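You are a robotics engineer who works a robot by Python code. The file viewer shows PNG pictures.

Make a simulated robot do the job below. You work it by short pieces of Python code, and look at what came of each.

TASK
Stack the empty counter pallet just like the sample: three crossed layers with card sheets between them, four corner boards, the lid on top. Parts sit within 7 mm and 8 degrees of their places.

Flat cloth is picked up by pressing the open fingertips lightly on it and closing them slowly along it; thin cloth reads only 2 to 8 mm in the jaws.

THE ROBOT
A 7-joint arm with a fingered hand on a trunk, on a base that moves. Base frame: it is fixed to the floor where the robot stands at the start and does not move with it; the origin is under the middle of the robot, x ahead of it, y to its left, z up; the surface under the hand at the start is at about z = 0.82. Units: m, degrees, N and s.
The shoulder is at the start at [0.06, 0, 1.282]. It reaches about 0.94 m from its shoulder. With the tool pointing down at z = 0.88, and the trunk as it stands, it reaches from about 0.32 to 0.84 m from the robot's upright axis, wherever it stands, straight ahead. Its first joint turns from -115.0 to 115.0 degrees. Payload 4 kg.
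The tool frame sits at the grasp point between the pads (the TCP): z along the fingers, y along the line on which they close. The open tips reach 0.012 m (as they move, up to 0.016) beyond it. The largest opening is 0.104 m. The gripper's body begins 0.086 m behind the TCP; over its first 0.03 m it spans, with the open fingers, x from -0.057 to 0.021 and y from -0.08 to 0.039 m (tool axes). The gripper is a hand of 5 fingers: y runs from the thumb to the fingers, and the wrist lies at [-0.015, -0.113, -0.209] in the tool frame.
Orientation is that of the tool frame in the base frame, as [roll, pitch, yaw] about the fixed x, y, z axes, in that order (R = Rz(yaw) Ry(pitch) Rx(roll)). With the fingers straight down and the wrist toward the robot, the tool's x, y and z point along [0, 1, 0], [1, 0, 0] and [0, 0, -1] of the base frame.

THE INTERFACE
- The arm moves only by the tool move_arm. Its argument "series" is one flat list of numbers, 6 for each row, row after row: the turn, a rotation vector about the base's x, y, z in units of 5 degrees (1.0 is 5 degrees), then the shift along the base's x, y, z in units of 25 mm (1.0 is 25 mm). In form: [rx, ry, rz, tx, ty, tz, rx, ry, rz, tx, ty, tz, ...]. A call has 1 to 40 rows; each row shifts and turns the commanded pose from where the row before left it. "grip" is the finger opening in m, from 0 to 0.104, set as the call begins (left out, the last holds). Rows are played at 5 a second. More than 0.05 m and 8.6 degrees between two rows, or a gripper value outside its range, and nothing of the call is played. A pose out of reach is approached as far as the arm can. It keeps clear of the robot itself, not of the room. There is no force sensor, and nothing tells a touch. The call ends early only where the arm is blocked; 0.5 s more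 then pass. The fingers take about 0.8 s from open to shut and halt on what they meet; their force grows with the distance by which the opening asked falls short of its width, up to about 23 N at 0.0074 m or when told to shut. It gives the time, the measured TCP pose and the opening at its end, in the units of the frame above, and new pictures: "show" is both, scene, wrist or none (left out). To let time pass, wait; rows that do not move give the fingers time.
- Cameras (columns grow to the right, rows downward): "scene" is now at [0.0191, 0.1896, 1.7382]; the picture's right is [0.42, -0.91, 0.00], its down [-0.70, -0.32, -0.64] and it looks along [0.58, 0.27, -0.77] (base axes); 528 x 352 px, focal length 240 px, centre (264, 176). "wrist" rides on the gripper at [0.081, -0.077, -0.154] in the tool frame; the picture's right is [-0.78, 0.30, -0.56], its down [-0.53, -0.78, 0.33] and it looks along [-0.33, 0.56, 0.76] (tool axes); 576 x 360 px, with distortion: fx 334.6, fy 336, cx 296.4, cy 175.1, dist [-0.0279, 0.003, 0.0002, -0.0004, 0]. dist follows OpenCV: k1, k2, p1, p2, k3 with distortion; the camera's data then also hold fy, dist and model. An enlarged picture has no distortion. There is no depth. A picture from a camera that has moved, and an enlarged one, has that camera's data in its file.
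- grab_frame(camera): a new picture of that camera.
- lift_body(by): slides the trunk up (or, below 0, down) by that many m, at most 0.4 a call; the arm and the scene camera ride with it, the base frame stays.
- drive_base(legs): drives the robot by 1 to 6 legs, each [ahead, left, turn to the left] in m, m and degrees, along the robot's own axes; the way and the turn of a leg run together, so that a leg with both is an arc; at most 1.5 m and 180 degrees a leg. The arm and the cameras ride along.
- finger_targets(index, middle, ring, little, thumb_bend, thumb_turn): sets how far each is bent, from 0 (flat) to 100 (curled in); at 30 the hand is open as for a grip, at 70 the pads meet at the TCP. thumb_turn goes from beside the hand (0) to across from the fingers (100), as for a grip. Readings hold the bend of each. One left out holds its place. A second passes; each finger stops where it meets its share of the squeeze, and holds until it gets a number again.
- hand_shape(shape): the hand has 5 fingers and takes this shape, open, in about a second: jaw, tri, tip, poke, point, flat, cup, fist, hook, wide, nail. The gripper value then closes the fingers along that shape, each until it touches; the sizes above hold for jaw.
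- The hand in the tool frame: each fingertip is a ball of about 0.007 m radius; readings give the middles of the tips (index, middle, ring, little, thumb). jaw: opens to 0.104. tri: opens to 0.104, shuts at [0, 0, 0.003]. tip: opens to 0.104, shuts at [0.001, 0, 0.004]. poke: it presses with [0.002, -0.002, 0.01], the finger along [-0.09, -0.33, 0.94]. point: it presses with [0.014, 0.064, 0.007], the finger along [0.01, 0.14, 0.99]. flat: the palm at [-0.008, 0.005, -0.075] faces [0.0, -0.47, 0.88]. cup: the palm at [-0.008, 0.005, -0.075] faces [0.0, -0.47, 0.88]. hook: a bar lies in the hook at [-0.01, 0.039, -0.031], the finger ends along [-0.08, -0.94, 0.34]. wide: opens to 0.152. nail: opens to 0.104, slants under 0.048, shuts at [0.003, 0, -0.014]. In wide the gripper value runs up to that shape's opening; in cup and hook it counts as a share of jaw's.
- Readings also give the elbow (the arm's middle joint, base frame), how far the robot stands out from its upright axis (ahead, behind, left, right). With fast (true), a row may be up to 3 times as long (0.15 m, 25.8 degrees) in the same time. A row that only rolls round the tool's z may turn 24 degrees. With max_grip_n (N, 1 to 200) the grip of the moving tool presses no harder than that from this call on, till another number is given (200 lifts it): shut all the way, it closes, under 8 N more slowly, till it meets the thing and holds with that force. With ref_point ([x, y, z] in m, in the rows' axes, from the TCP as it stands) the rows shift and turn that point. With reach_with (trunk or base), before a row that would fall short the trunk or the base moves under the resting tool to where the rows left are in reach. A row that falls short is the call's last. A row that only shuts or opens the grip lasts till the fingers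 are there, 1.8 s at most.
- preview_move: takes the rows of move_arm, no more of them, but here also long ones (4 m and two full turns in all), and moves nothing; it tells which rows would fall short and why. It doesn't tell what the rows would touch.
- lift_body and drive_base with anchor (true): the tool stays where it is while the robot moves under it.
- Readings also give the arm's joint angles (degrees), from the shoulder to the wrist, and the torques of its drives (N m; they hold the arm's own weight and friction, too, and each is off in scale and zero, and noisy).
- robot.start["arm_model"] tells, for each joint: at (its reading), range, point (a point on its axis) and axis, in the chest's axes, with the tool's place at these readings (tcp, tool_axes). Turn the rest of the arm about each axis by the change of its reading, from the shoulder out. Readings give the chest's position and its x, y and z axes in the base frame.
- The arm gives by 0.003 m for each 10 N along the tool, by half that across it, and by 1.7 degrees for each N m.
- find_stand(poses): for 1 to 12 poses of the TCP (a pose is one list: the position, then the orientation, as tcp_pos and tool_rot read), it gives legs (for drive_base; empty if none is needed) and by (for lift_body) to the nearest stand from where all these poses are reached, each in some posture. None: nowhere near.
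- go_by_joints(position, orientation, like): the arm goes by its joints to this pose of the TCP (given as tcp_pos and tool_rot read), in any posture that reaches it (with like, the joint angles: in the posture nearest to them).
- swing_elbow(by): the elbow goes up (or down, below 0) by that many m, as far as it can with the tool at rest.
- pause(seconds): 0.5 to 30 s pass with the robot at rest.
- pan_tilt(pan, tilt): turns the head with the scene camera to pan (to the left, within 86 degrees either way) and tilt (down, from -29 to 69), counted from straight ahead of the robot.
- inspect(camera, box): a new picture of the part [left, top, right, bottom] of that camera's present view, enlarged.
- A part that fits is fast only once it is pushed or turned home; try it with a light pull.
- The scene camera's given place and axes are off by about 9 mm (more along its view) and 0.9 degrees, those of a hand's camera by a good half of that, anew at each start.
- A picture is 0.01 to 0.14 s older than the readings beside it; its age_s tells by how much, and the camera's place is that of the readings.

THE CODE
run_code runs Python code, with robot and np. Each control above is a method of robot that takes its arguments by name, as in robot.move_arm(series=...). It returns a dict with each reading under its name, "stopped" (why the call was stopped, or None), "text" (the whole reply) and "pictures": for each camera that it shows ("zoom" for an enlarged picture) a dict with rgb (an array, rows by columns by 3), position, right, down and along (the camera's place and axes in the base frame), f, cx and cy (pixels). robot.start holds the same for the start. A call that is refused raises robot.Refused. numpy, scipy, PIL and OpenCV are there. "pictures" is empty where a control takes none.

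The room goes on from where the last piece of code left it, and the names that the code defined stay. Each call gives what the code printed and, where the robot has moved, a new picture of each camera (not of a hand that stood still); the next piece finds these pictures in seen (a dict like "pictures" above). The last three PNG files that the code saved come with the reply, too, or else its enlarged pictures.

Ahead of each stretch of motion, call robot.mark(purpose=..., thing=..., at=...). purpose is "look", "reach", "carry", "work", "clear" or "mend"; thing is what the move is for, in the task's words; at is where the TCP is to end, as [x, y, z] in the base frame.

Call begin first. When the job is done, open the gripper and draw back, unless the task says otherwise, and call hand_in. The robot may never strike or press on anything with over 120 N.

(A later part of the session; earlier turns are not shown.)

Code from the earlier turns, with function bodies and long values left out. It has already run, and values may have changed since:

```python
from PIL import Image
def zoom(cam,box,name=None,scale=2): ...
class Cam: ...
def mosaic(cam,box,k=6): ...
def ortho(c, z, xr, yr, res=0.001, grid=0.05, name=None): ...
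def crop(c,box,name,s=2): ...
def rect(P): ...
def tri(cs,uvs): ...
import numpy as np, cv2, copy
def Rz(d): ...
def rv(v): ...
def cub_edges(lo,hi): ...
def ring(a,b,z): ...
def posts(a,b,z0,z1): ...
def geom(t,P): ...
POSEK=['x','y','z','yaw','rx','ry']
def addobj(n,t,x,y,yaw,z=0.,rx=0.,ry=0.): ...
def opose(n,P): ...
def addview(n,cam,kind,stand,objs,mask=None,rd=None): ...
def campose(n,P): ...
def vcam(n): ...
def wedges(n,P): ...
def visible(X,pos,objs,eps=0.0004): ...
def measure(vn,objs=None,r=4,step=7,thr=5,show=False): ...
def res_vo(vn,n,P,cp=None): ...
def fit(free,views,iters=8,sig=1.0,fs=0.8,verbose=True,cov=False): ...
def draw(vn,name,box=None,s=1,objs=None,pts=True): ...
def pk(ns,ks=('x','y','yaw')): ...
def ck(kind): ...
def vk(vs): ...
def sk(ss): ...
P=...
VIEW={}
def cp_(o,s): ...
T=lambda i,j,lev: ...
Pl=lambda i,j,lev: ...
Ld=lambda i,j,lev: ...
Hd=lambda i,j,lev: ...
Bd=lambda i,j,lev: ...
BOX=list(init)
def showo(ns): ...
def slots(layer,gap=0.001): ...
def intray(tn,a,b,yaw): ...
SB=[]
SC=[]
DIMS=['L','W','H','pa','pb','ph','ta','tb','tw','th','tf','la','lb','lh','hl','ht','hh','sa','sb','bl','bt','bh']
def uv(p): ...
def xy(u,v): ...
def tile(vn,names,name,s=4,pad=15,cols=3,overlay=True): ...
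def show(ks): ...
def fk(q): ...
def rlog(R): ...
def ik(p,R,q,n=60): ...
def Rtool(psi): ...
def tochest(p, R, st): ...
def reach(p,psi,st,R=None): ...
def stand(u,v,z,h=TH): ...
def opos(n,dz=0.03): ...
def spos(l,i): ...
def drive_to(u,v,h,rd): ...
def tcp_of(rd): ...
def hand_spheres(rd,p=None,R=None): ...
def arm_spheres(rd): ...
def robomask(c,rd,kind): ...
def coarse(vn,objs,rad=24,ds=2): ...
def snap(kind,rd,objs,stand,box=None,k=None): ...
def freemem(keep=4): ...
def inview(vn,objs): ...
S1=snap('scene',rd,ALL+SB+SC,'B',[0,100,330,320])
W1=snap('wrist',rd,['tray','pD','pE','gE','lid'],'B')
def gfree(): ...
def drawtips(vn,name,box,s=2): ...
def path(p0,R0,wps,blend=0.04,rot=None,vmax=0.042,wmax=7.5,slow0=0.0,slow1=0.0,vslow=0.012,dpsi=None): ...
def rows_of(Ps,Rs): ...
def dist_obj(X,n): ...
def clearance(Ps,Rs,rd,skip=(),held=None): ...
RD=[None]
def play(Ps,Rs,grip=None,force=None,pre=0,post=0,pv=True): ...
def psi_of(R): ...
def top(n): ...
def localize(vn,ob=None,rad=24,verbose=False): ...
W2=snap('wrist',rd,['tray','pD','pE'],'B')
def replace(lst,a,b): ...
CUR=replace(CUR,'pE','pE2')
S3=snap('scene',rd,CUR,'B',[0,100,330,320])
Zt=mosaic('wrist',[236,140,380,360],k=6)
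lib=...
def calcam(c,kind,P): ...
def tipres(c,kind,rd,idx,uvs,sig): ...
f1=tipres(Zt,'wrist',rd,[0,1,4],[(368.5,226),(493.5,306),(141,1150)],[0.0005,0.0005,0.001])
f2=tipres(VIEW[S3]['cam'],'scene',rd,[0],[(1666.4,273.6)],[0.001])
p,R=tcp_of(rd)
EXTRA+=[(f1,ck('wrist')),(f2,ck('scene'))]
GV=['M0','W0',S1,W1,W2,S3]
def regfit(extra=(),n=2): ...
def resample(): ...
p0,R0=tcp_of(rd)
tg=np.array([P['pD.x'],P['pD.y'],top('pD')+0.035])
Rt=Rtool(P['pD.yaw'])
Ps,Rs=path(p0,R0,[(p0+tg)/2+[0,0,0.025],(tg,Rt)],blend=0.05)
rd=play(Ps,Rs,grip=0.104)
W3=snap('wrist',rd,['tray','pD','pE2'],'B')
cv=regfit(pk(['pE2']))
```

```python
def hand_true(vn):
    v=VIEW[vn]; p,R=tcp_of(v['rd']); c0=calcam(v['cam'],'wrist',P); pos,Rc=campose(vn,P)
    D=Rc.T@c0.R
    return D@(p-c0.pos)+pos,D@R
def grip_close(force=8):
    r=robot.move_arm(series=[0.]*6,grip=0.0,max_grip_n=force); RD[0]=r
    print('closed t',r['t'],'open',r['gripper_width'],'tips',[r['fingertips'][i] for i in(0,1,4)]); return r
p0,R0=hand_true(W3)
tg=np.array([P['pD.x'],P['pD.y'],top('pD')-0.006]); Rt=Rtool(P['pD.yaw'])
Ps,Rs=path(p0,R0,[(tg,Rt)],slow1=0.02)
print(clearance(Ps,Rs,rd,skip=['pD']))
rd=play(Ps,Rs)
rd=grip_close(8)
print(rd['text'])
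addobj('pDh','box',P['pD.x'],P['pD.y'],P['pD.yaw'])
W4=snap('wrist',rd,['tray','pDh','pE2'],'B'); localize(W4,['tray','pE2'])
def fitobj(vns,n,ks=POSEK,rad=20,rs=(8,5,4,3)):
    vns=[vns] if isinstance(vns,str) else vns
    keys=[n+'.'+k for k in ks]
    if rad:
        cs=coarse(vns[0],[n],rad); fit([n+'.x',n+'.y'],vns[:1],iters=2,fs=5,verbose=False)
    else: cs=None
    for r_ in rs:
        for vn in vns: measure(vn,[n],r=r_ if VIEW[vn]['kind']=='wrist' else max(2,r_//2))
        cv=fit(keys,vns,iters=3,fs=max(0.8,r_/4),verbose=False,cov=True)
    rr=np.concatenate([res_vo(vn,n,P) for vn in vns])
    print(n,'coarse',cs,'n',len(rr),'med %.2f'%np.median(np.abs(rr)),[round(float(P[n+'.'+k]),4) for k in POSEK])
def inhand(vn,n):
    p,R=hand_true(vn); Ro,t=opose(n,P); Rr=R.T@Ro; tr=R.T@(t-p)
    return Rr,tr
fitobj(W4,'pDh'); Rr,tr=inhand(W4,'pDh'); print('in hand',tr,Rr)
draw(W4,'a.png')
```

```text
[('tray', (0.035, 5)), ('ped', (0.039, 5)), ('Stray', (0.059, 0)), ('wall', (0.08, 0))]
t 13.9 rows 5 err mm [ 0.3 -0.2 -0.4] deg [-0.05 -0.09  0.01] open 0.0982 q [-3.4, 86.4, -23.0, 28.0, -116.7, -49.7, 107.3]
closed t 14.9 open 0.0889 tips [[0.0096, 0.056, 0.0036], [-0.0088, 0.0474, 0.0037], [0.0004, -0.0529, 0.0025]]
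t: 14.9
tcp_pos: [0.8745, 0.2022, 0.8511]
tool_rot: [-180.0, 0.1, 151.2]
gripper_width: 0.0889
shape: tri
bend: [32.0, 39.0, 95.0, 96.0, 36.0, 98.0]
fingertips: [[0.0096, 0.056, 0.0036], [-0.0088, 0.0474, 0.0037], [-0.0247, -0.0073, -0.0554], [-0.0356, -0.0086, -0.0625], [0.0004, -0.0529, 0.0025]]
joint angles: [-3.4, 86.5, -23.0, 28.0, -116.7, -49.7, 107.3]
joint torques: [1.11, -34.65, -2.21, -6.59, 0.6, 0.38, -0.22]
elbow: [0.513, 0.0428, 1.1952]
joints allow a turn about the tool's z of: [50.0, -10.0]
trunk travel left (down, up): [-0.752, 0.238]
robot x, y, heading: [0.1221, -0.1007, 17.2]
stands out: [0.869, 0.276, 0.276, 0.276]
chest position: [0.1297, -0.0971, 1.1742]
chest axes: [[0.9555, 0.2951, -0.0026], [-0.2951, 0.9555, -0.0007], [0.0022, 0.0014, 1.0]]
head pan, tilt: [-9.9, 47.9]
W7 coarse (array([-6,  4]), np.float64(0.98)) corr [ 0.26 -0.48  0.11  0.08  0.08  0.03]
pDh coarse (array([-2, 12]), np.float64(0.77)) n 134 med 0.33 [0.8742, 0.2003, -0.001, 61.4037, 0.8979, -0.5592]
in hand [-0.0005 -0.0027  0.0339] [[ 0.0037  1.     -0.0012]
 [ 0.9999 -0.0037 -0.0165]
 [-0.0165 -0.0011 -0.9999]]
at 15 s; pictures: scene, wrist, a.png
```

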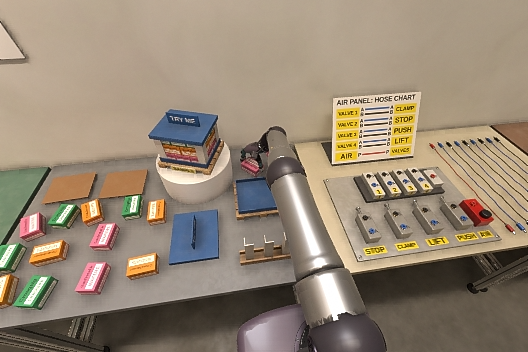

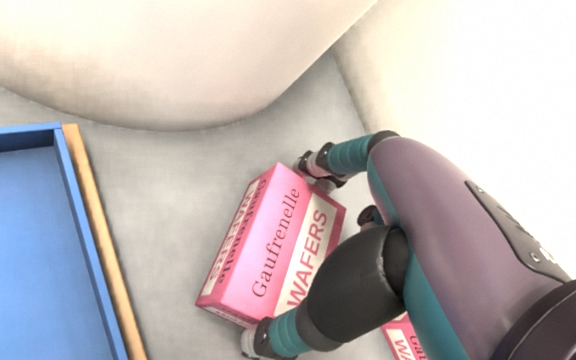

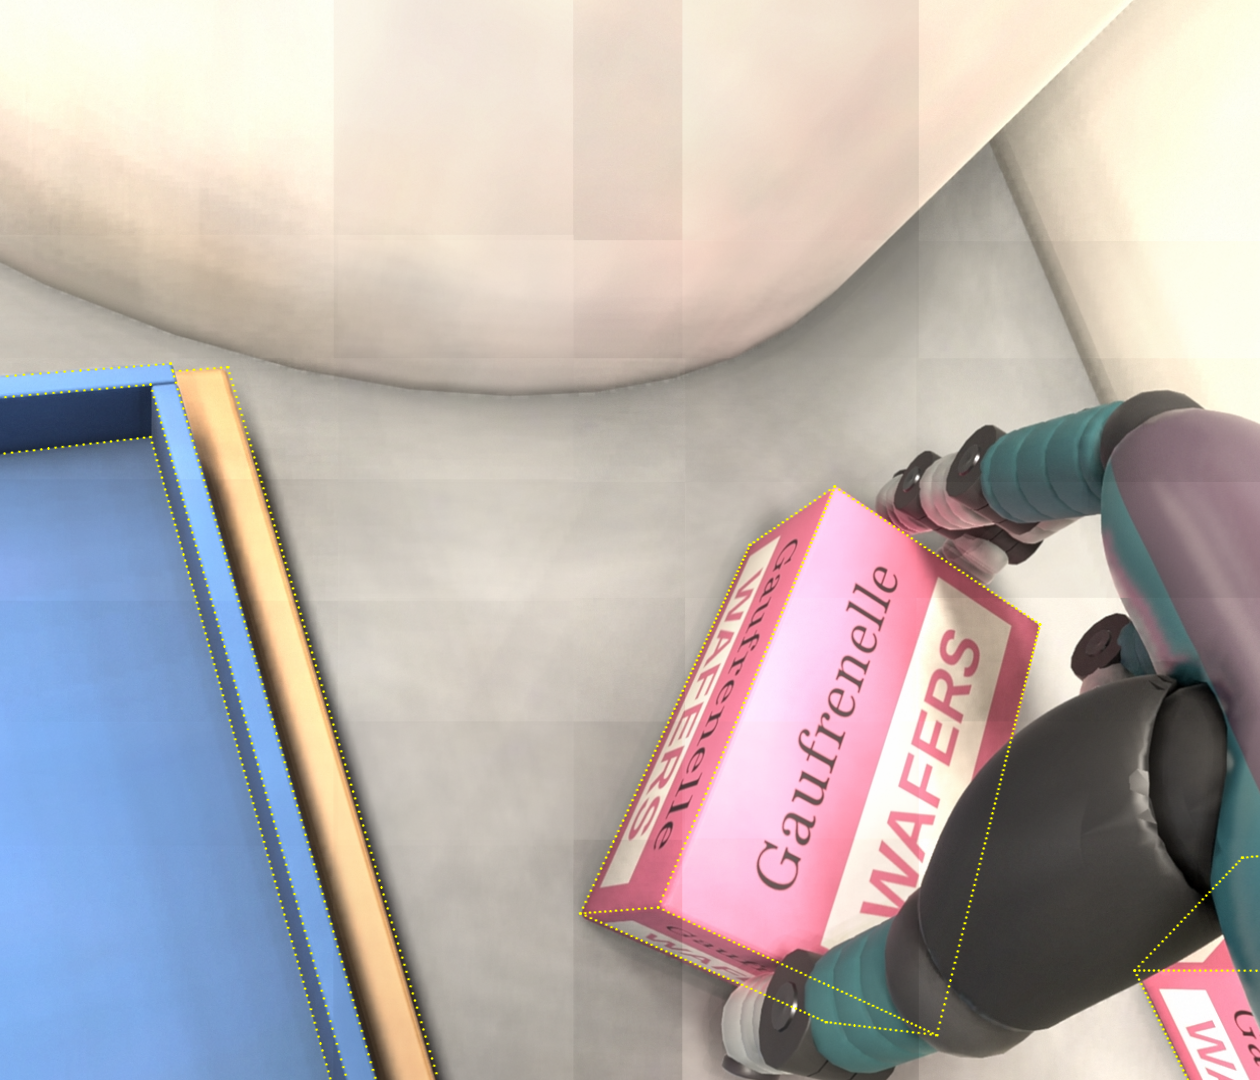

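```python
rd=robot.pause(seconds=0.5); RD[0]=rd
print(rd['t'],rd['gripper_width'],rd['bend'],rd['fingertips'])
```

```text
15.4 0.0893 [34.0, 38.0, 98.0, 99.0, 36.0, 98.0] [[0.0088, 0.0527, 0.0054], [-0.0085, 0.0489, 0.0044], [-0.0252, -0.0065, -0.0599], [-0.0362, -0.0063, -0.0658], [0.0004, -0.0492, 0.0044]]
at 15 s; pictures: scene, wrist
```

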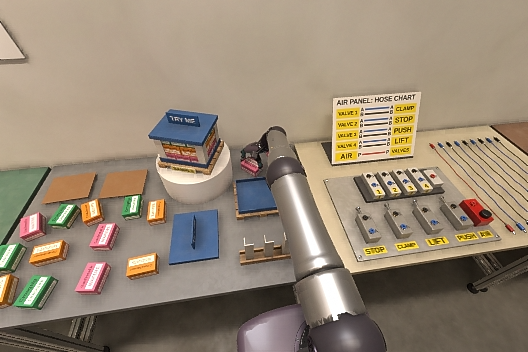

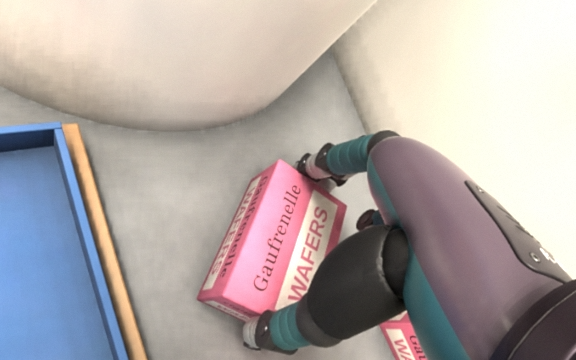

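```python
W5=snap('wrist',rd,['tray','pDh','pE2'],'B'); localize(W5,['tray','pE2'])
fitobj(W5,'pDh'); Rr,tr=inhand(W5,'pDh'); print('in hand',tr,Rr)
draw(W5,'a.png',(500,380,1260,1080),1.6)
r_=robot.grab_frame(camera='wrist'); print({k:v for k,v in r_.items() if k not in('pictures',)})
```

```text
W8 coarse (array([-5,  5]), np.float64(0.99)) corr [ 0.24 -0.47  0.15  0.07  0.07  0.03]
pDh coarse (array([ 3, -7]), np.float64(0.75)) n 118 med 0.25 [0.8754, 0.2027, -0.0015, 61.7866, 2.4632, -1.3555]
in hand [-0.0004  0.0002  0.0346] [[ 0.0103  0.9999 -0.002 ]
 [ 0.9988 -0.0104 -0.0473]
 [-0.0473 -0.0015 -0.9989]]
{'stopped': None, 'text': 'taken', 'taken': ''}
at 15 s; pictures: a.png
```

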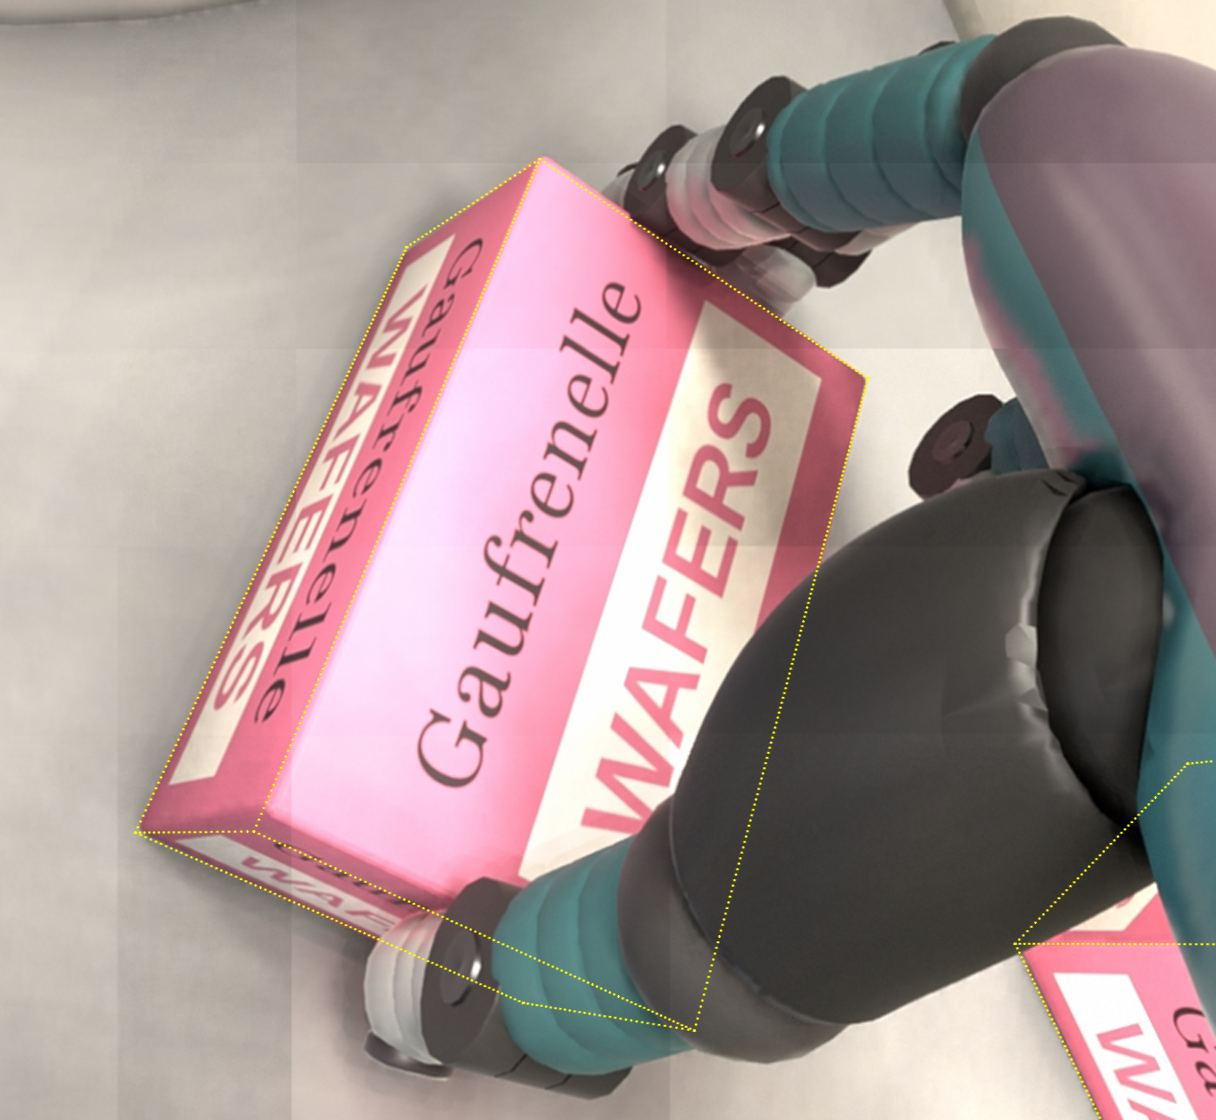

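```python
zoom('wrist',[280,130,376,190],'a.png',2)
Sg=mosaic('scene',[215,125,303,184],6); Image.fromarray(Sg.rgb).resize((1320,885),Image.BICUBIC).save('b.png')
# label geometry from the hover view
c=vcam(W3); R_,t_=opose('pD',P)
print('top label',(c.onz([(841,619),(908,660),(724,934)],top('pD'))-t_)@R_)
def onplane(c,uvs,n,axis,val):
    R_,t_=opose(n,P); o=(c.pos-t_)@R_; d=c.ray(uvs)@R_; return o+d*((val-o[axis])/d[:,axis])[:,None]
c=vcam(W2); print('pE2 side',onplane(c,[(667,470),(648,487),(896,622),(877,635)],'pE2',1,P['W']/2))
print('pD top',onplane(c,[(80,208),(218,223),(253,598),(103,609)],'pD',2,P['H']))
c=vcam(W1); print('pD end',onplane(c,[(200+1020/1.8,50+283/1.8),(200+1180/1.8,50+286/1.8),(200+1148/1.8,50+316/1.8),(200+995/1.8,50+314/1.8)],'pD',0,-P['L']/2))
```

```text
top label [[ 0.0385  0.      0.0389]
 [ 0.0387 -0.021   0.0389]
 [-0.0374 -0.0002  0.0389]]
pE2 side [[ 0.0386  0.0288  0.0191]
 [ 0.0389  0.0288  0.0066]
 [-0.0379  0.0288  0.0189]
 [-0.0393  0.0288  0.0071]]
pD top [[ 0.0387  0.0002  0.0389]
 [ 0.0387 -0.0211  0.0389]
 [-0.0384 -0.0211  0.0389]
 [-0.0382  0.0001  0.0389]]
pD end [[-0.0433  0.0265  0.0186]
 [-0.0433 -0.0244  0.0204]
 [-0.0433 -0.0231  0.0057]
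 [-0.0433  0.0265  0.0045]]
at 15 s; pictures: a.png, b.png
```

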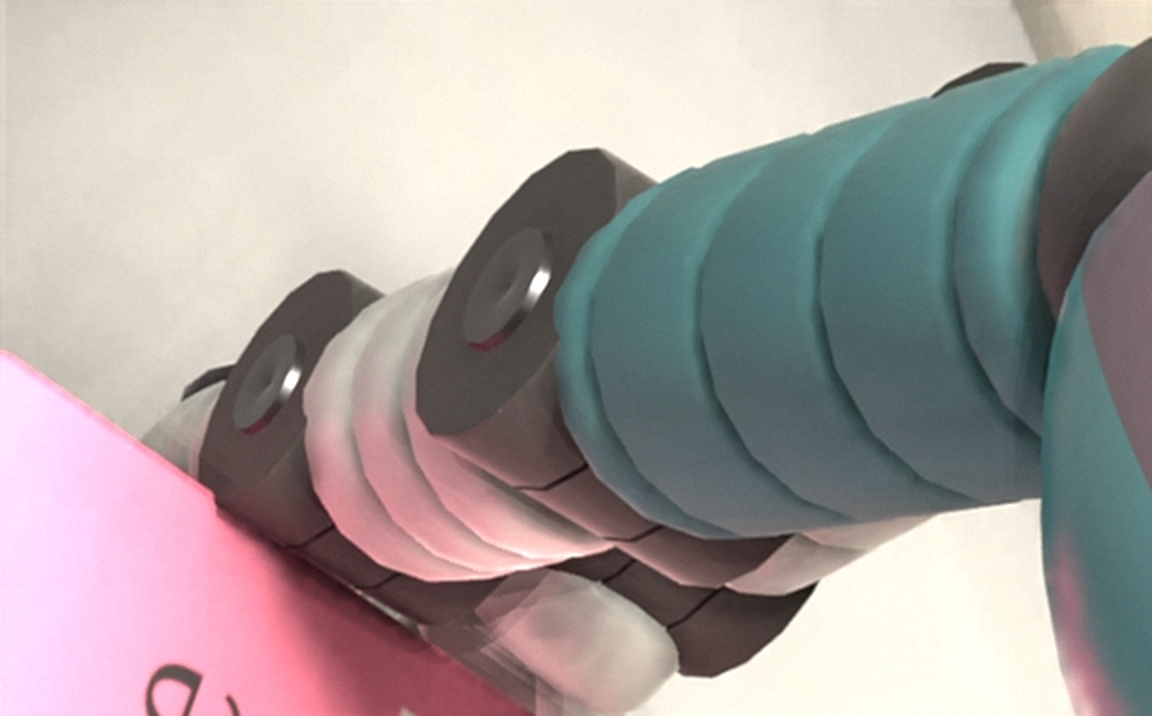

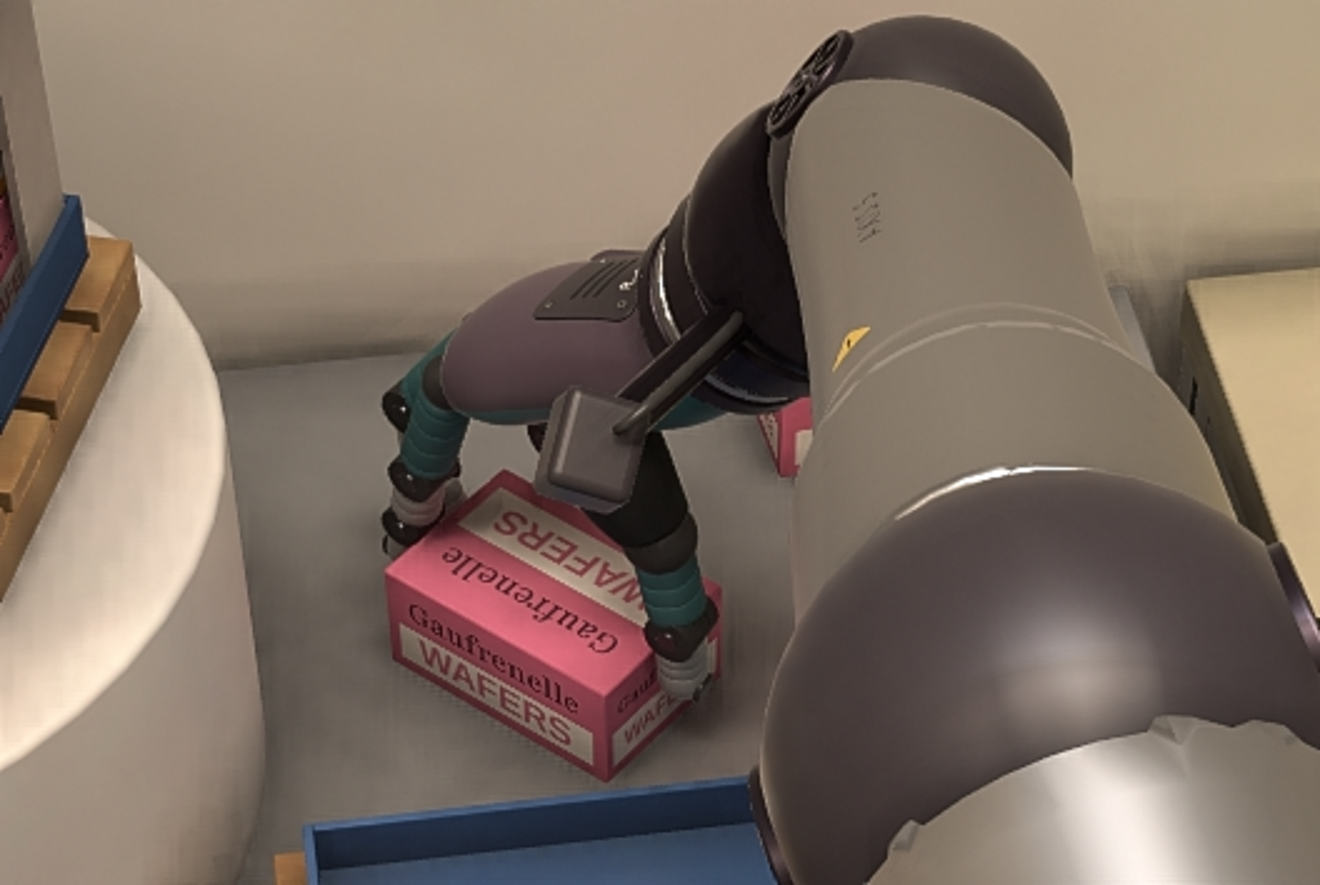

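```python
lib=lib.replace("TYPED={'box':['L','W','H']","TYPED={'box':['L','W','H','lx','ly0','ly1','lz0','lz1','le','ls']")
lib=lib.replace("return np.array(cub_edges(lo,hi),float),[(lo,hi)]","""E=cub_edges(lo,hi); lx,y0,y1,z0,z1,le,ls=[P[k] for k in TYPED['box'][3:]]; a,b,h=hi
        q=lambda c:[(c[i],c[(i+1)%4]) for i in range(4)]
        E+=q([(-lx,y0,h),(lx,y0,h),(lx,y1,h),(-lx,y1,h)])
        for s in(-1,1): E+=q([(-ls,s*b,z0),(ls,s*b,z0),(ls,s*b,z1),(-ls,s*b,z1)])+q([(s*a,-le,z0),(s*a,le,z0),(s*a,le,z1),(s*a,-le,z1)])
        return np.array(E,float),[(lo,hi)]""",1)
exec(lib); open('lib.py','w').write(lib)
P.update(lx=0.0385,ly0=-0.0211,ly1=0.0001,lz0=0.0048,lz1=0.0192,le=0.0255,ls=0.0385)
def fixflip(n,vn):
    c=vcam(vn); R_,t_=opose(n,P); sc=[]
    for s in (1,-1):
        X=np.array([[x,s*y,P['H']] for x in np.linspace(-0.035,0.035,9) for y in (-0.003,-0.018)])@R_.T+t_; U=c.proj(X).astype(int)
        sc.append(np.median(c.rgb[U[:,1],U[:,0]].min(1)))
    if sc[1]>sc[0]: P[n+'.yaw']=(P[n+'.yaw']+360)%360-180
for n in BOX: fixflip(n,'M0')
fixflip('pE2',W2)
LAB=['lx','ly0','ly1','lz0','lz1','le','ls']; DIMS+=LAB
cv=regfit(pk(['pE2']),3); show(DIMS+['zt']+ck('wrist'))
addobj('pDh','box',P['pD.x'],P['pD.y'],P['pD.yaw'])
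localize(W5,['tray','pE2']); fitobj(W5,'pDh'); Rr,tr=inhand(W5,'pDh'); print('in hand',tr,Rr); showo(['pD'])
draw(W5,'a.png',(500,380,1260,1080),1.6)
```

```text
fit n 15150 med|r| 0.16 out>2: 0.00
fit n 15164 med|r| 0.16 out>2: 0.00
fit n 15161 med|r| 0.16 out>2: 0.00
{'L': 0.0865, 'W': 0.0576, 'H': 0.0391, 'pa': 0.1809, 'pb': 0.2096, 'ph': 0.0262, 'ta': 0.1608, 'tb': 0.1909, 'tw': 0.0028, 'th': 0.0214, 'tf': 0.0041, 'la': 0.1668, 'lb': 0.1968, 'lh': 0.0164, 'hl': 0.1197, 'ht': 0.0053, 'hh': 0.0447, 'sa': 0.1444, 'sb': 0.174, 'bl': 0.0279, 'bt': 0.0032, 'bh': 0.1227, 'lx': 0.0384, 'ly0': -0.0211, 'ly1': 0.0002, 'lz0': 0.0046, 'lz1': 0.0193, 'le': 0.0256, 'ls': 0.0383, 'zt': 0.8185, 'wrist.c0': 0.0014, 'wrist.c1': -0.0066, 'wrist.c2': -0.0094, 'wrist.c3': -0.2132, 'wrist.c4': 0.2278, 'wrist.c5': 0.4208}
W8 coarse (array([-1, -1]), np.float64(0.96)) corr [ 0.34 -0.43  0.55  0.14 -0.02 -0.06]
pDh coarse (array([ 2, -1]), np.float64(0.83)) n 270 med 0.64 [0.8747, 0.2026, -0.0006, 61.1242, 0.6142, 0.3946]
in hand [ 0.0001 -0.0005  0.0334] [[-0.0036  0.9999 -0.0124]
 [ 1.      0.0036 -0.0047]
 [-0.0046 -0.0124 -0.9999]]
pD [0.8742, 0.2021, 0.0, 61.1657, 0.0, 0.0]
at 15 s; pictures: a.png
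```

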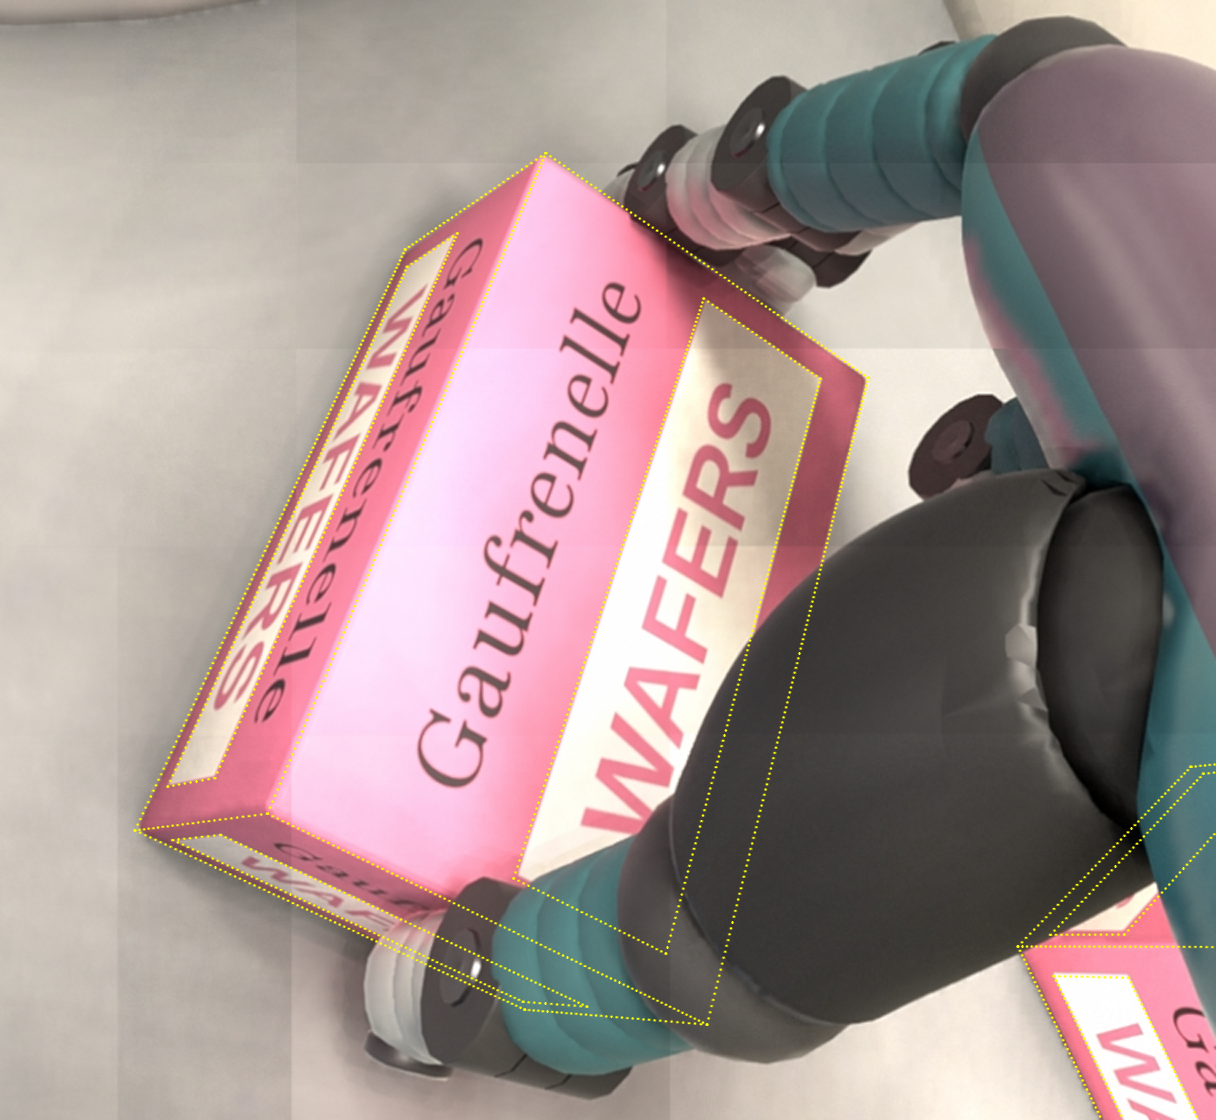

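```python
GAP=0.0008; SHT=0.002
def slotpose(l,i,flipref=None,da=0,db=0):
    a,b,yw=slots(l,GAP)[i]; x,y,yaw=intray('tray',a+da,b+db,yw)
    return np.array([x,y,P['zt']+P['ph']+P['tf']+l*(P['H']+SHT)]),yaw
def tool_for(t,yaw,Rr,tr,psi_want):
    best=None
    for f in (0,180):
        R=Rz(yaw+f)@Rr.T; d=abs((psi_of(R)-psi_want+180)%360-180)
        if best is None or d<best[0]: best=(d,R)
    R=best[1]; return t-R@tr,R
p0,R0=hand_true(W5)
Rr0=R0.T@Rz(P['pDh.yaw'])
t,yaw=slotpose(0,0); pt,Rt=tool_for(t+[0,0,0.025],yaw,Rr0,tr,17)
Ps,Rs=path(p0,R0,[p0+[0,0,0.085],pt+[0,0,0.03],(pt,Rt)],blend=[0.04,0.02],rot=(1,2),slow0=0.005)
print(len(Ps),clearance(Ps,Rs,rd,skip=['pD'],held=('box',Rr,tr)))
print(np.round(Ps,3))
print(robot.preview_move(series=[float(x) for r_ in rows_of(Ps,Rs) for x in r_])['text'])
```

```text
14 [('tray', (0.009, 13)), ('ped', (0.028, 5)), ('Stray', (0.058, 4)), ('Sb2', (0.074, 4))]
[[0.875 0.203 0.851]
 [0.875 0.203 0.857]
 [0.875 0.203 0.87 ]
 [0.875 0.203 0.898]
 [0.853 0.201 0.927]
 [0.818 0.198 0.936]
 [0.791 0.196 0.937]
 [0.766 0.194 0.937]
 [0.742 0.192 0.937]
 [0.717 0.19  0.937]
 [0.686 0.187 0.937]
 [0.665 0.186 0.926]
 [0.665 0.186 0.913]
 [0.665 0.186 0.907]]
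every row is in reach
fingertips at the last pose, as now bent (base frame): [[0.712, 0.209, 0.903], [0.713, 0.191, 0.904], [0.665, 0.159, 0.968], [0.668, 0.148, 0.974], [0.617, 0.17, 0.904]]
at 15 s; pictures: scene, wrist
```

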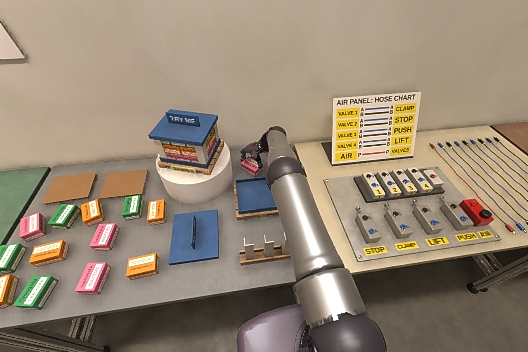

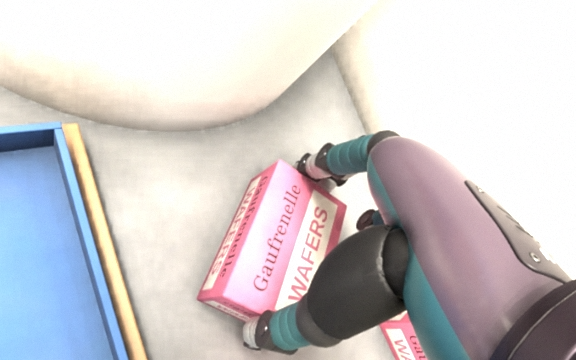

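```python
robot.mark(purpose='carry',thing='wafers box',at=[float(x) for x in pt-[0,0,0.025]])
rd=play(Ps,Rs)
print([rd['fingertips'][i] for i in (0,1,4)])
def setheld(n,typ,rd_or_pose,Rr,tr):
    p,R=rd_or_pose if isinstance(rd_or_pose,tuple) else tcp_of(rd_or_pose); Ro=R@Rr; t=R@tr+p
    z=Ro[:,2]; ax=np.cross([0,0,1],z); s=np.linalg.norm(ax); w=ax/max(s,1e-12)*np.degrees(np.arctan2(s,z[2])); Ry=rv(w).T@Ro
    addobj(n,typ,t[0],t[1],np.degrees(np.arctan2(Ry[1,0],Ry[0,0])),t[2]-P['zt'],w[0],w[1])
def rel(n):
    R_,t_=opose('tray',P); _,t=opose(n,P); q=R_.T@(t-t_); w=R_.T@np.array([P[n+'.rx'],P[n+'.ry'],0])
    return np.array([q[0]*1000,q[1]*1000,(q[2]-P['ph']-P['tf'])*1000,(P[n+'.yaw']-P['tray.yaw']+45)%90-45,w[0],w[1]]).round(2)
CUR=[o for o in CUR if o!='pD']
def scenebox(c3,hw=(44,36)):
    c=calcam(Cam(robot.grab_frame(camera='scene')['pictures']['scene']),'scene',P); u=c.proj(c3)[0]
    l=int(np.clip(u[0]-hw[0],0,528-2*hw[0])); t=int(np.clip(u[1]-hw[1],0,352-2*hw[1])); return [l,t,l+2*hw[0],t+2*hw[1]]
setheld('h1','box',rd,Rr,tr)
Wn=snap('wrist',rd,['tray','h1','lid','gE'],'B'); localize(Wn,['tray','lid','gE'])
Sn=snap('scene',rd,CUR+['h1'],'B',[140,100,320,280]); localize(Sn,[o for o in inview(Sn,CUR) if o not in SB+SC])
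setheld('h1','box',hand_true(Wn),Rr,tr)
fitobj(Wn,'h1'); print(rel('h1')); fitobj([Wn,Sn],'h1',rad=0); print(rel('h1'),slots(0,GAP)[0]); print(inhand(Wn,'h1'))
draw(Wn,'a.png'); draw(Sn,'b.png',(500,350,1000,750),2.5)
```

```text
t 18.8 rows 13 err mm [-0.6  0.9 -0.1] deg [-0.2   0.55 -0.21] open 0.0891 q [-7.8, 45.9, 6.8, 102.7, -112.5, 12.4, 120.3]
[[0.0088, 0.0527, 0.0054], [-0.0085, 0.0489, 0.0044], [0.0004, -0.0492, 0.0044]]
W9 coarse (array([-4, -2]), np.float64(0.78)) corr [ 0.54  0.06  0.61 -0.09  0.05 -0.01]
S10 coarse (array([-1, -1]), np.float64(0.83)) corr [ 0.08 -0.06  0.13 -0.03  0.04 -0.  ]
h1 coarse (array([-5, -3]), np.float64(0.76)) n 274 med 0.51 [0.6637, 0.1859, 0.0548, 17.2411, -1.5284, 0.1215]
[-29.7   58.84  24.58   0.24  -1.43   0.56]
h1 coarse None n 322 med 0.45 [0.6636, 0.1859, 0.055, 17.2309, -1.5774, 0.1672]
[-29.76  58.89  24.79   0.23  -1.46   0.62] (np.float64(-0.029208965308822443), np.float64(0.05841793061764489), 0)
(array([[ 0.005 ,  0.9997,  0.0225],
       [ 1.    , -0.005 ,  0.0013],
       [ 0.0015,  0.0225, -0.9997]]), array([ 0.0005, -0.0006,  0.0335]))
at 19 s; pictures: scene, wrist, a.png, b.png
```

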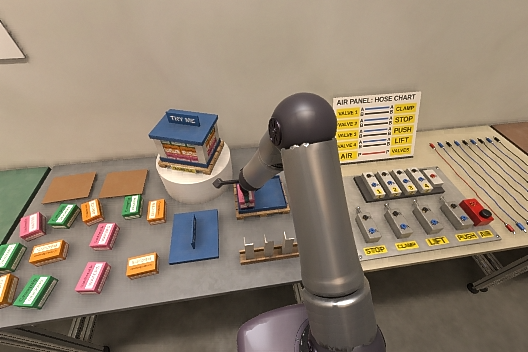

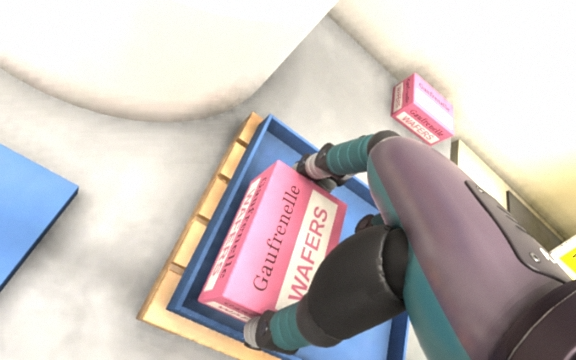

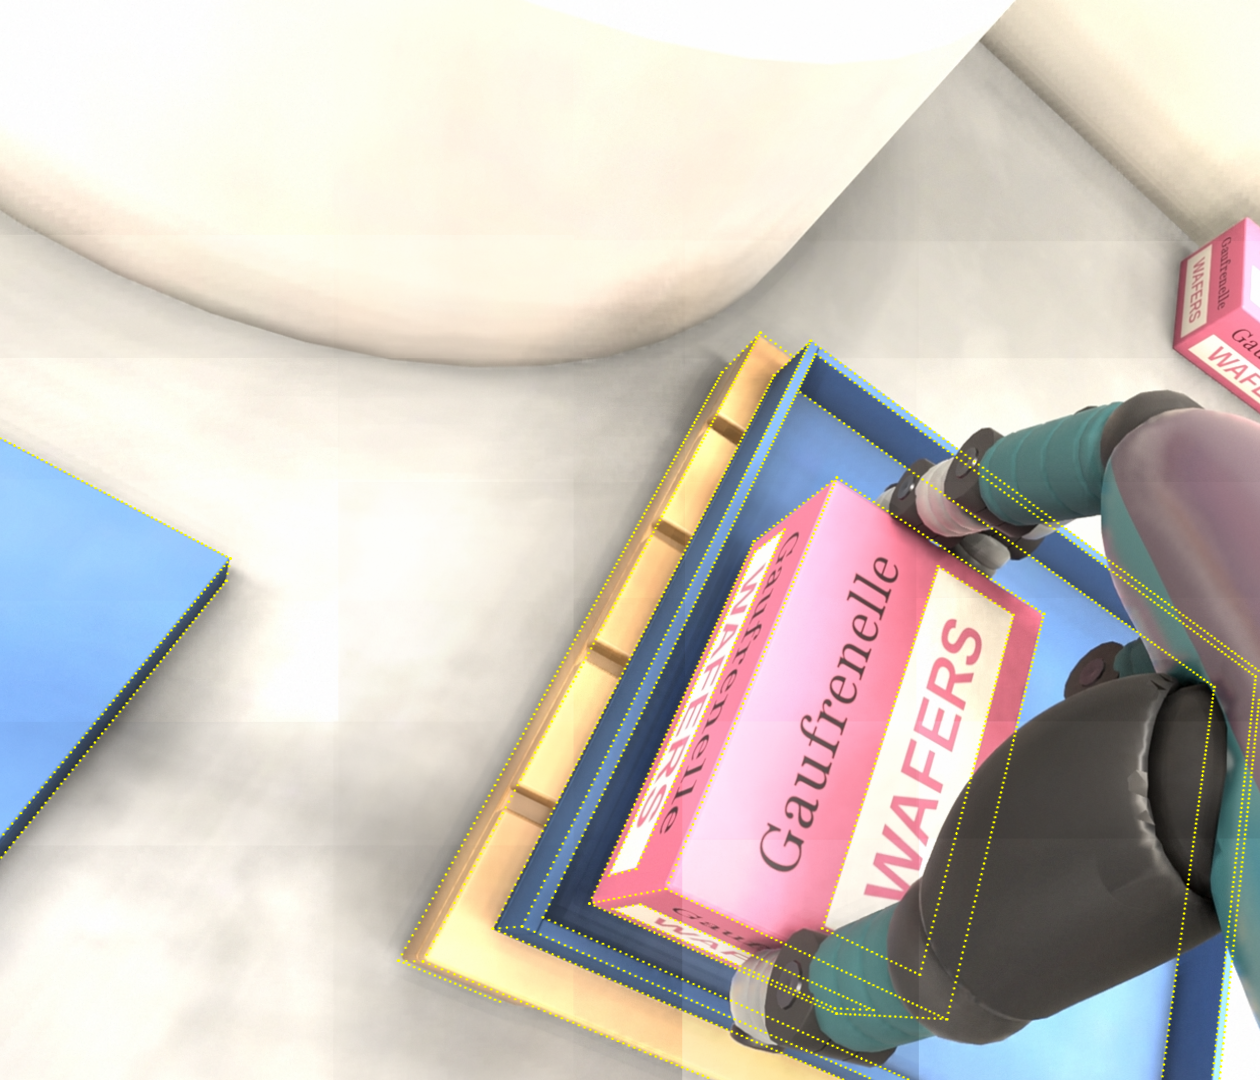

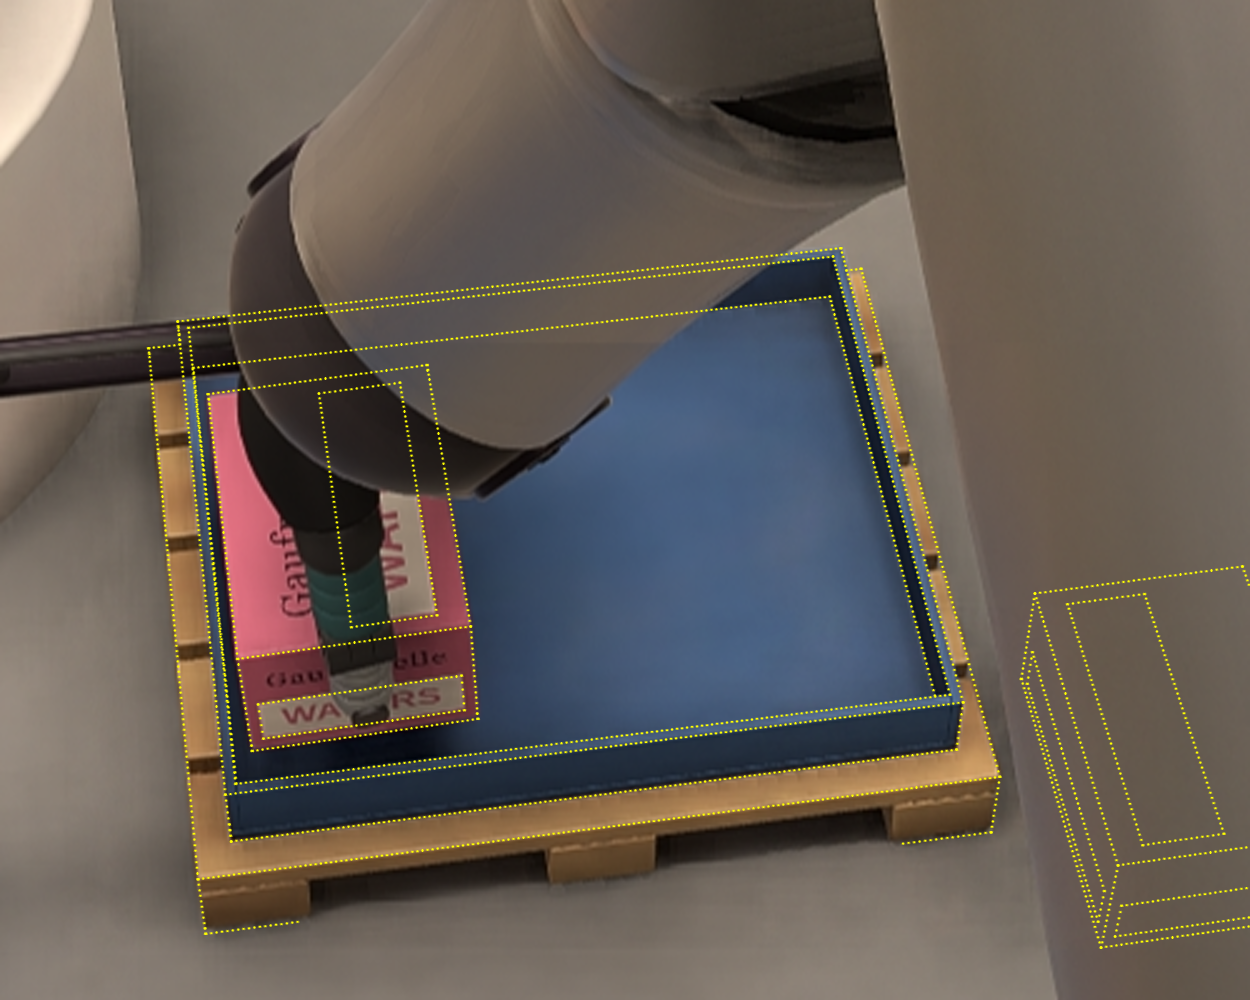

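```python
def place_path(n,vn,t,yaw,via=None,level=1.0):
    p0,R0=hand_true(vn); Ro,to=opose(n,P)
    yw=P[n+'.yaw']+((yaw-P[n+'.yaw']+90)%180-90)
    Rw=rv([(1-level)*P[n+'.rx'],(1-level)*P[n+'.ry'],0])@Rz(yw)
    D=Rw@Ro.T; Rt=D@R0; pt=t+D@(p0-to)
    wps=[pt+v_ for v_ in (via or [])]
    if not wps: wps=[np.r_[pt[:2],p0[2]-0.35*(p0[2]-pt[2])]]
    return path(p0,R0,wps+[(pt,Rt)],blend=0.004,rot=(0,1),slow1=0.03,vslow=0.008)
t,yaw=slotpose(0,0)
Ps,Rs=place_path('h1',Wn,t-[0,0,0.0002],yaw); print(np.round(Ps,4))
Rr,tr=inhand(Wn,'h1')
rd=play(Ps,Rs)
setheld('h1b','box',rd,Rr,tr)
Wn=snap('wrist',rd,['tray','h1b','lid','gE'],'B'); localize(Wn,['tray','lid','gE'])
fitobj(Wn,'h1b'); print(rel('h1b'),inhand(Wn,'h1b'))
```

```text
[[0.6646 0.1858 0.907 ]
 [0.6649 0.185  0.9017]
 [0.6651 0.1846 0.8946]
 [0.6652 0.1845 0.8874]
 [0.6652 0.1845 0.882 ]]
t 19.9 rows 4 err mm [-1.  -0.   0.3] deg [ 0.16 -0.5   0.27] open 0.089 q [0.3, 50.5, 15.9, 102.8, -126.2, 18.3, 128.9]
W11 coarse (array([-6,  2]), np.float64(0.77)) corr [ 0.85 -0.34  0.09 -0.03  0.08 -0.  ]
h1b coarse (array([ 5, -2]), np.float64(0.76)) n 250 med 0.31 [0.6636, 0.1851, 0.0314, 16.9245, -0.4622, 0.7015]
[-30.    58.16   1.21  -0.08  -0.24   0.81] (array([[-0.0009,  0.9997,  0.0256],
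       [ 0.9997,  0.0003,  0.0249],
       [ 0.0249,  0.0256, -0.9994]]), array([ 0.0008, -0.0013,  0.033 ]))
at 20 s; pictures: scene, wrist, 236_zoom.png, 237_zoom.png, 238_zoom.png
```

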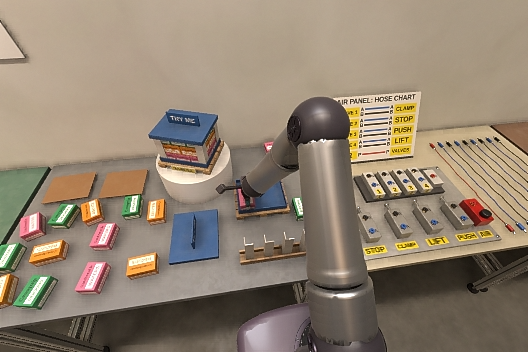

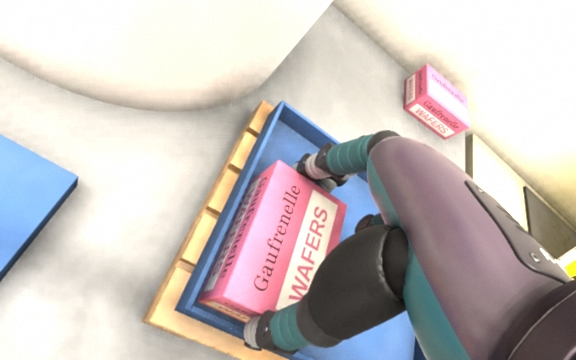

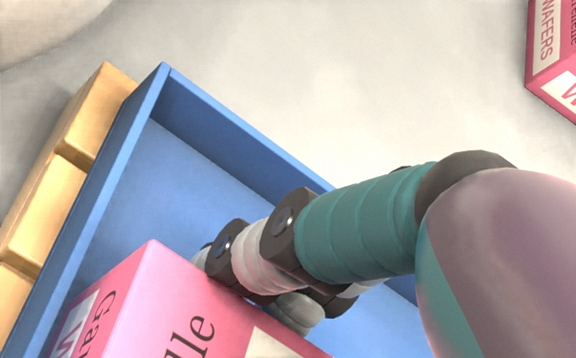

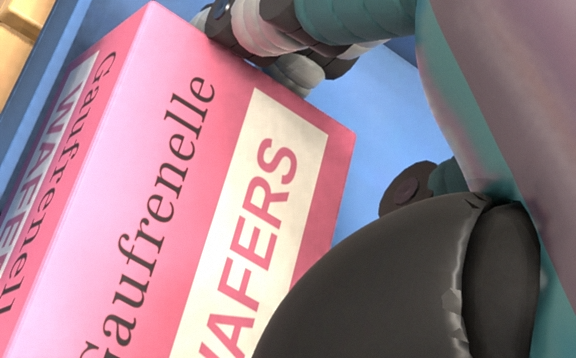

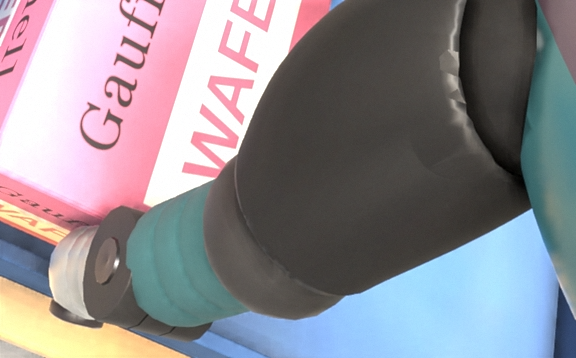

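```python
robot.mark(purpose='clear',thing='wafers box',at=[0.70,0.10,0.99])
p0,R0=tcp_of(rd)
tg=np.r_[xy(0.70,-0.11),0.985]
Ps,Rs=path(p0,R0,[p0+[0,0,0.085],(tg,Rtool(0))],blend=0.04,rot=(1,2),slow0=0.012)
rd=play(Ps,Rs,grip=0.104,pre=1)
addobj('L00','box',P['h1b.x'],P['h1b.y'],P['h1b.yaw'],P['ph']+P['tf']); CUR.append('L00')
Wn=snap('wrist',rd,['tray','L00','lid','gE','pE2'],'B'); localize(Wn,['tray','lid','gE','pE2'])
fitobj(Wn,'L00',('x','y','yaw')); print(rel('L00')); fitobj(Wn,'L00',('x','y','z','yaw'),rad=0); print(rel('L00'))
draw(Wn,'a.png')
def Ry(d): return rv([0,d,0])
psE=(P['pE2.yaw']+90)%180-90; print(psE)
for st in (stand(0.165,-0.045,1.172,7),stand(0.15,-0.06,1.172,10),stand(0.165,-0.045,1.12,7)):
    for th in (20,25,30,35): print(np.round(st,3),th,reach(opos('pE2',0.033),0,st,Rtool(psE)@Ry(th)))
```

```text
t 23.4 rows 9 err mm [-0.7 -1.   1.1] deg [ 0.   0.1 -0.1] open 0.1012 q [-1.6, 35.3, 4.3, 103.2, -67.6, 16.3, 83.5]
W12 coarse (array([-4, -1]), np.float64(0.82)) corr [ 0.48 -0.27  0.65 -0.08  0.11 -0.04]
L00 coarse (array([3, 2]), np.float64(0.72)) n 175 med 0.67 [0.6633, 0.1844, 0.0302, 17.2148, 0.0, 0.0]
[-30.45  57.55  -0.     0.21   0.     0.  ]
L00 coarse None n 175 med 0.21 [0.6632, 0.1845, 0.0315, 17.172, 0.0, 0.0]
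[-30.52  57.67   1.29   0.17   0.     0.  ]
-67.21631891356076
[0.171 0.005 7.    1.172] 20 (array([-11,  95, -30,  12, -10,  55, 104]), 0.0001, 0.696)
[0.171 0.005 7.    1.172] 25 (array([-16,  91, -36,  26,  -5,  43, 109]), 0.0, 0.682)
[0.171 0.005 7.    1.172] 30 (array([-19,  90, -43,  34,   1,  34, 112]), 0.0, 0.669)
[0.171 0.005 7.    1.172] 35 (array([-23,  91, -50,  40,   9,  27, 113]), 0.0, 0.657)
[ 0.161 -0.014 10.     1.172] 20 (array([ -5, 102, -29,   2, -11,  65, 103]), 0.1365, 0.71)
[ 0.161 -0.014 10.     1.172] 25 (array([-10,  96, -35,  13,  -6,  51, 109]), 0.0001, 0.696)
[ 0.161 -0.014 10.     1.172] 30 (array([-14,  93, -42,  26,   0,  40, 113]), 0.0001, 0.683)
[ 0.161 -0.014 10.     1.172] 35 (array([-18,  93, -50,  33,   8,  31, 115]), 0.0, 0.671)
[0.171 0.005 7.    1.12 ] 20 (array([-12,  87, -25,  21, -15,  54, 103]), 0.0001, 0.688)
[0.171 0.005 7.    1.12 ] 25 (array([-16,  84, -31,  32, -11,  44, 107]), 0.0, 0.673)
[0.171 0.005 7.    1.12 ] 30 (array([-20,  83, -38,  39,  -5,  35, 110]), 0.0, 0.659)
[0.171 0.005 7.    1.12 ] 35 (array([-23,  83, -45,  45,   2,  28, 112]), 0.0002, 0.647)
at 23 s; pictures: scene, wrist, a.png
```

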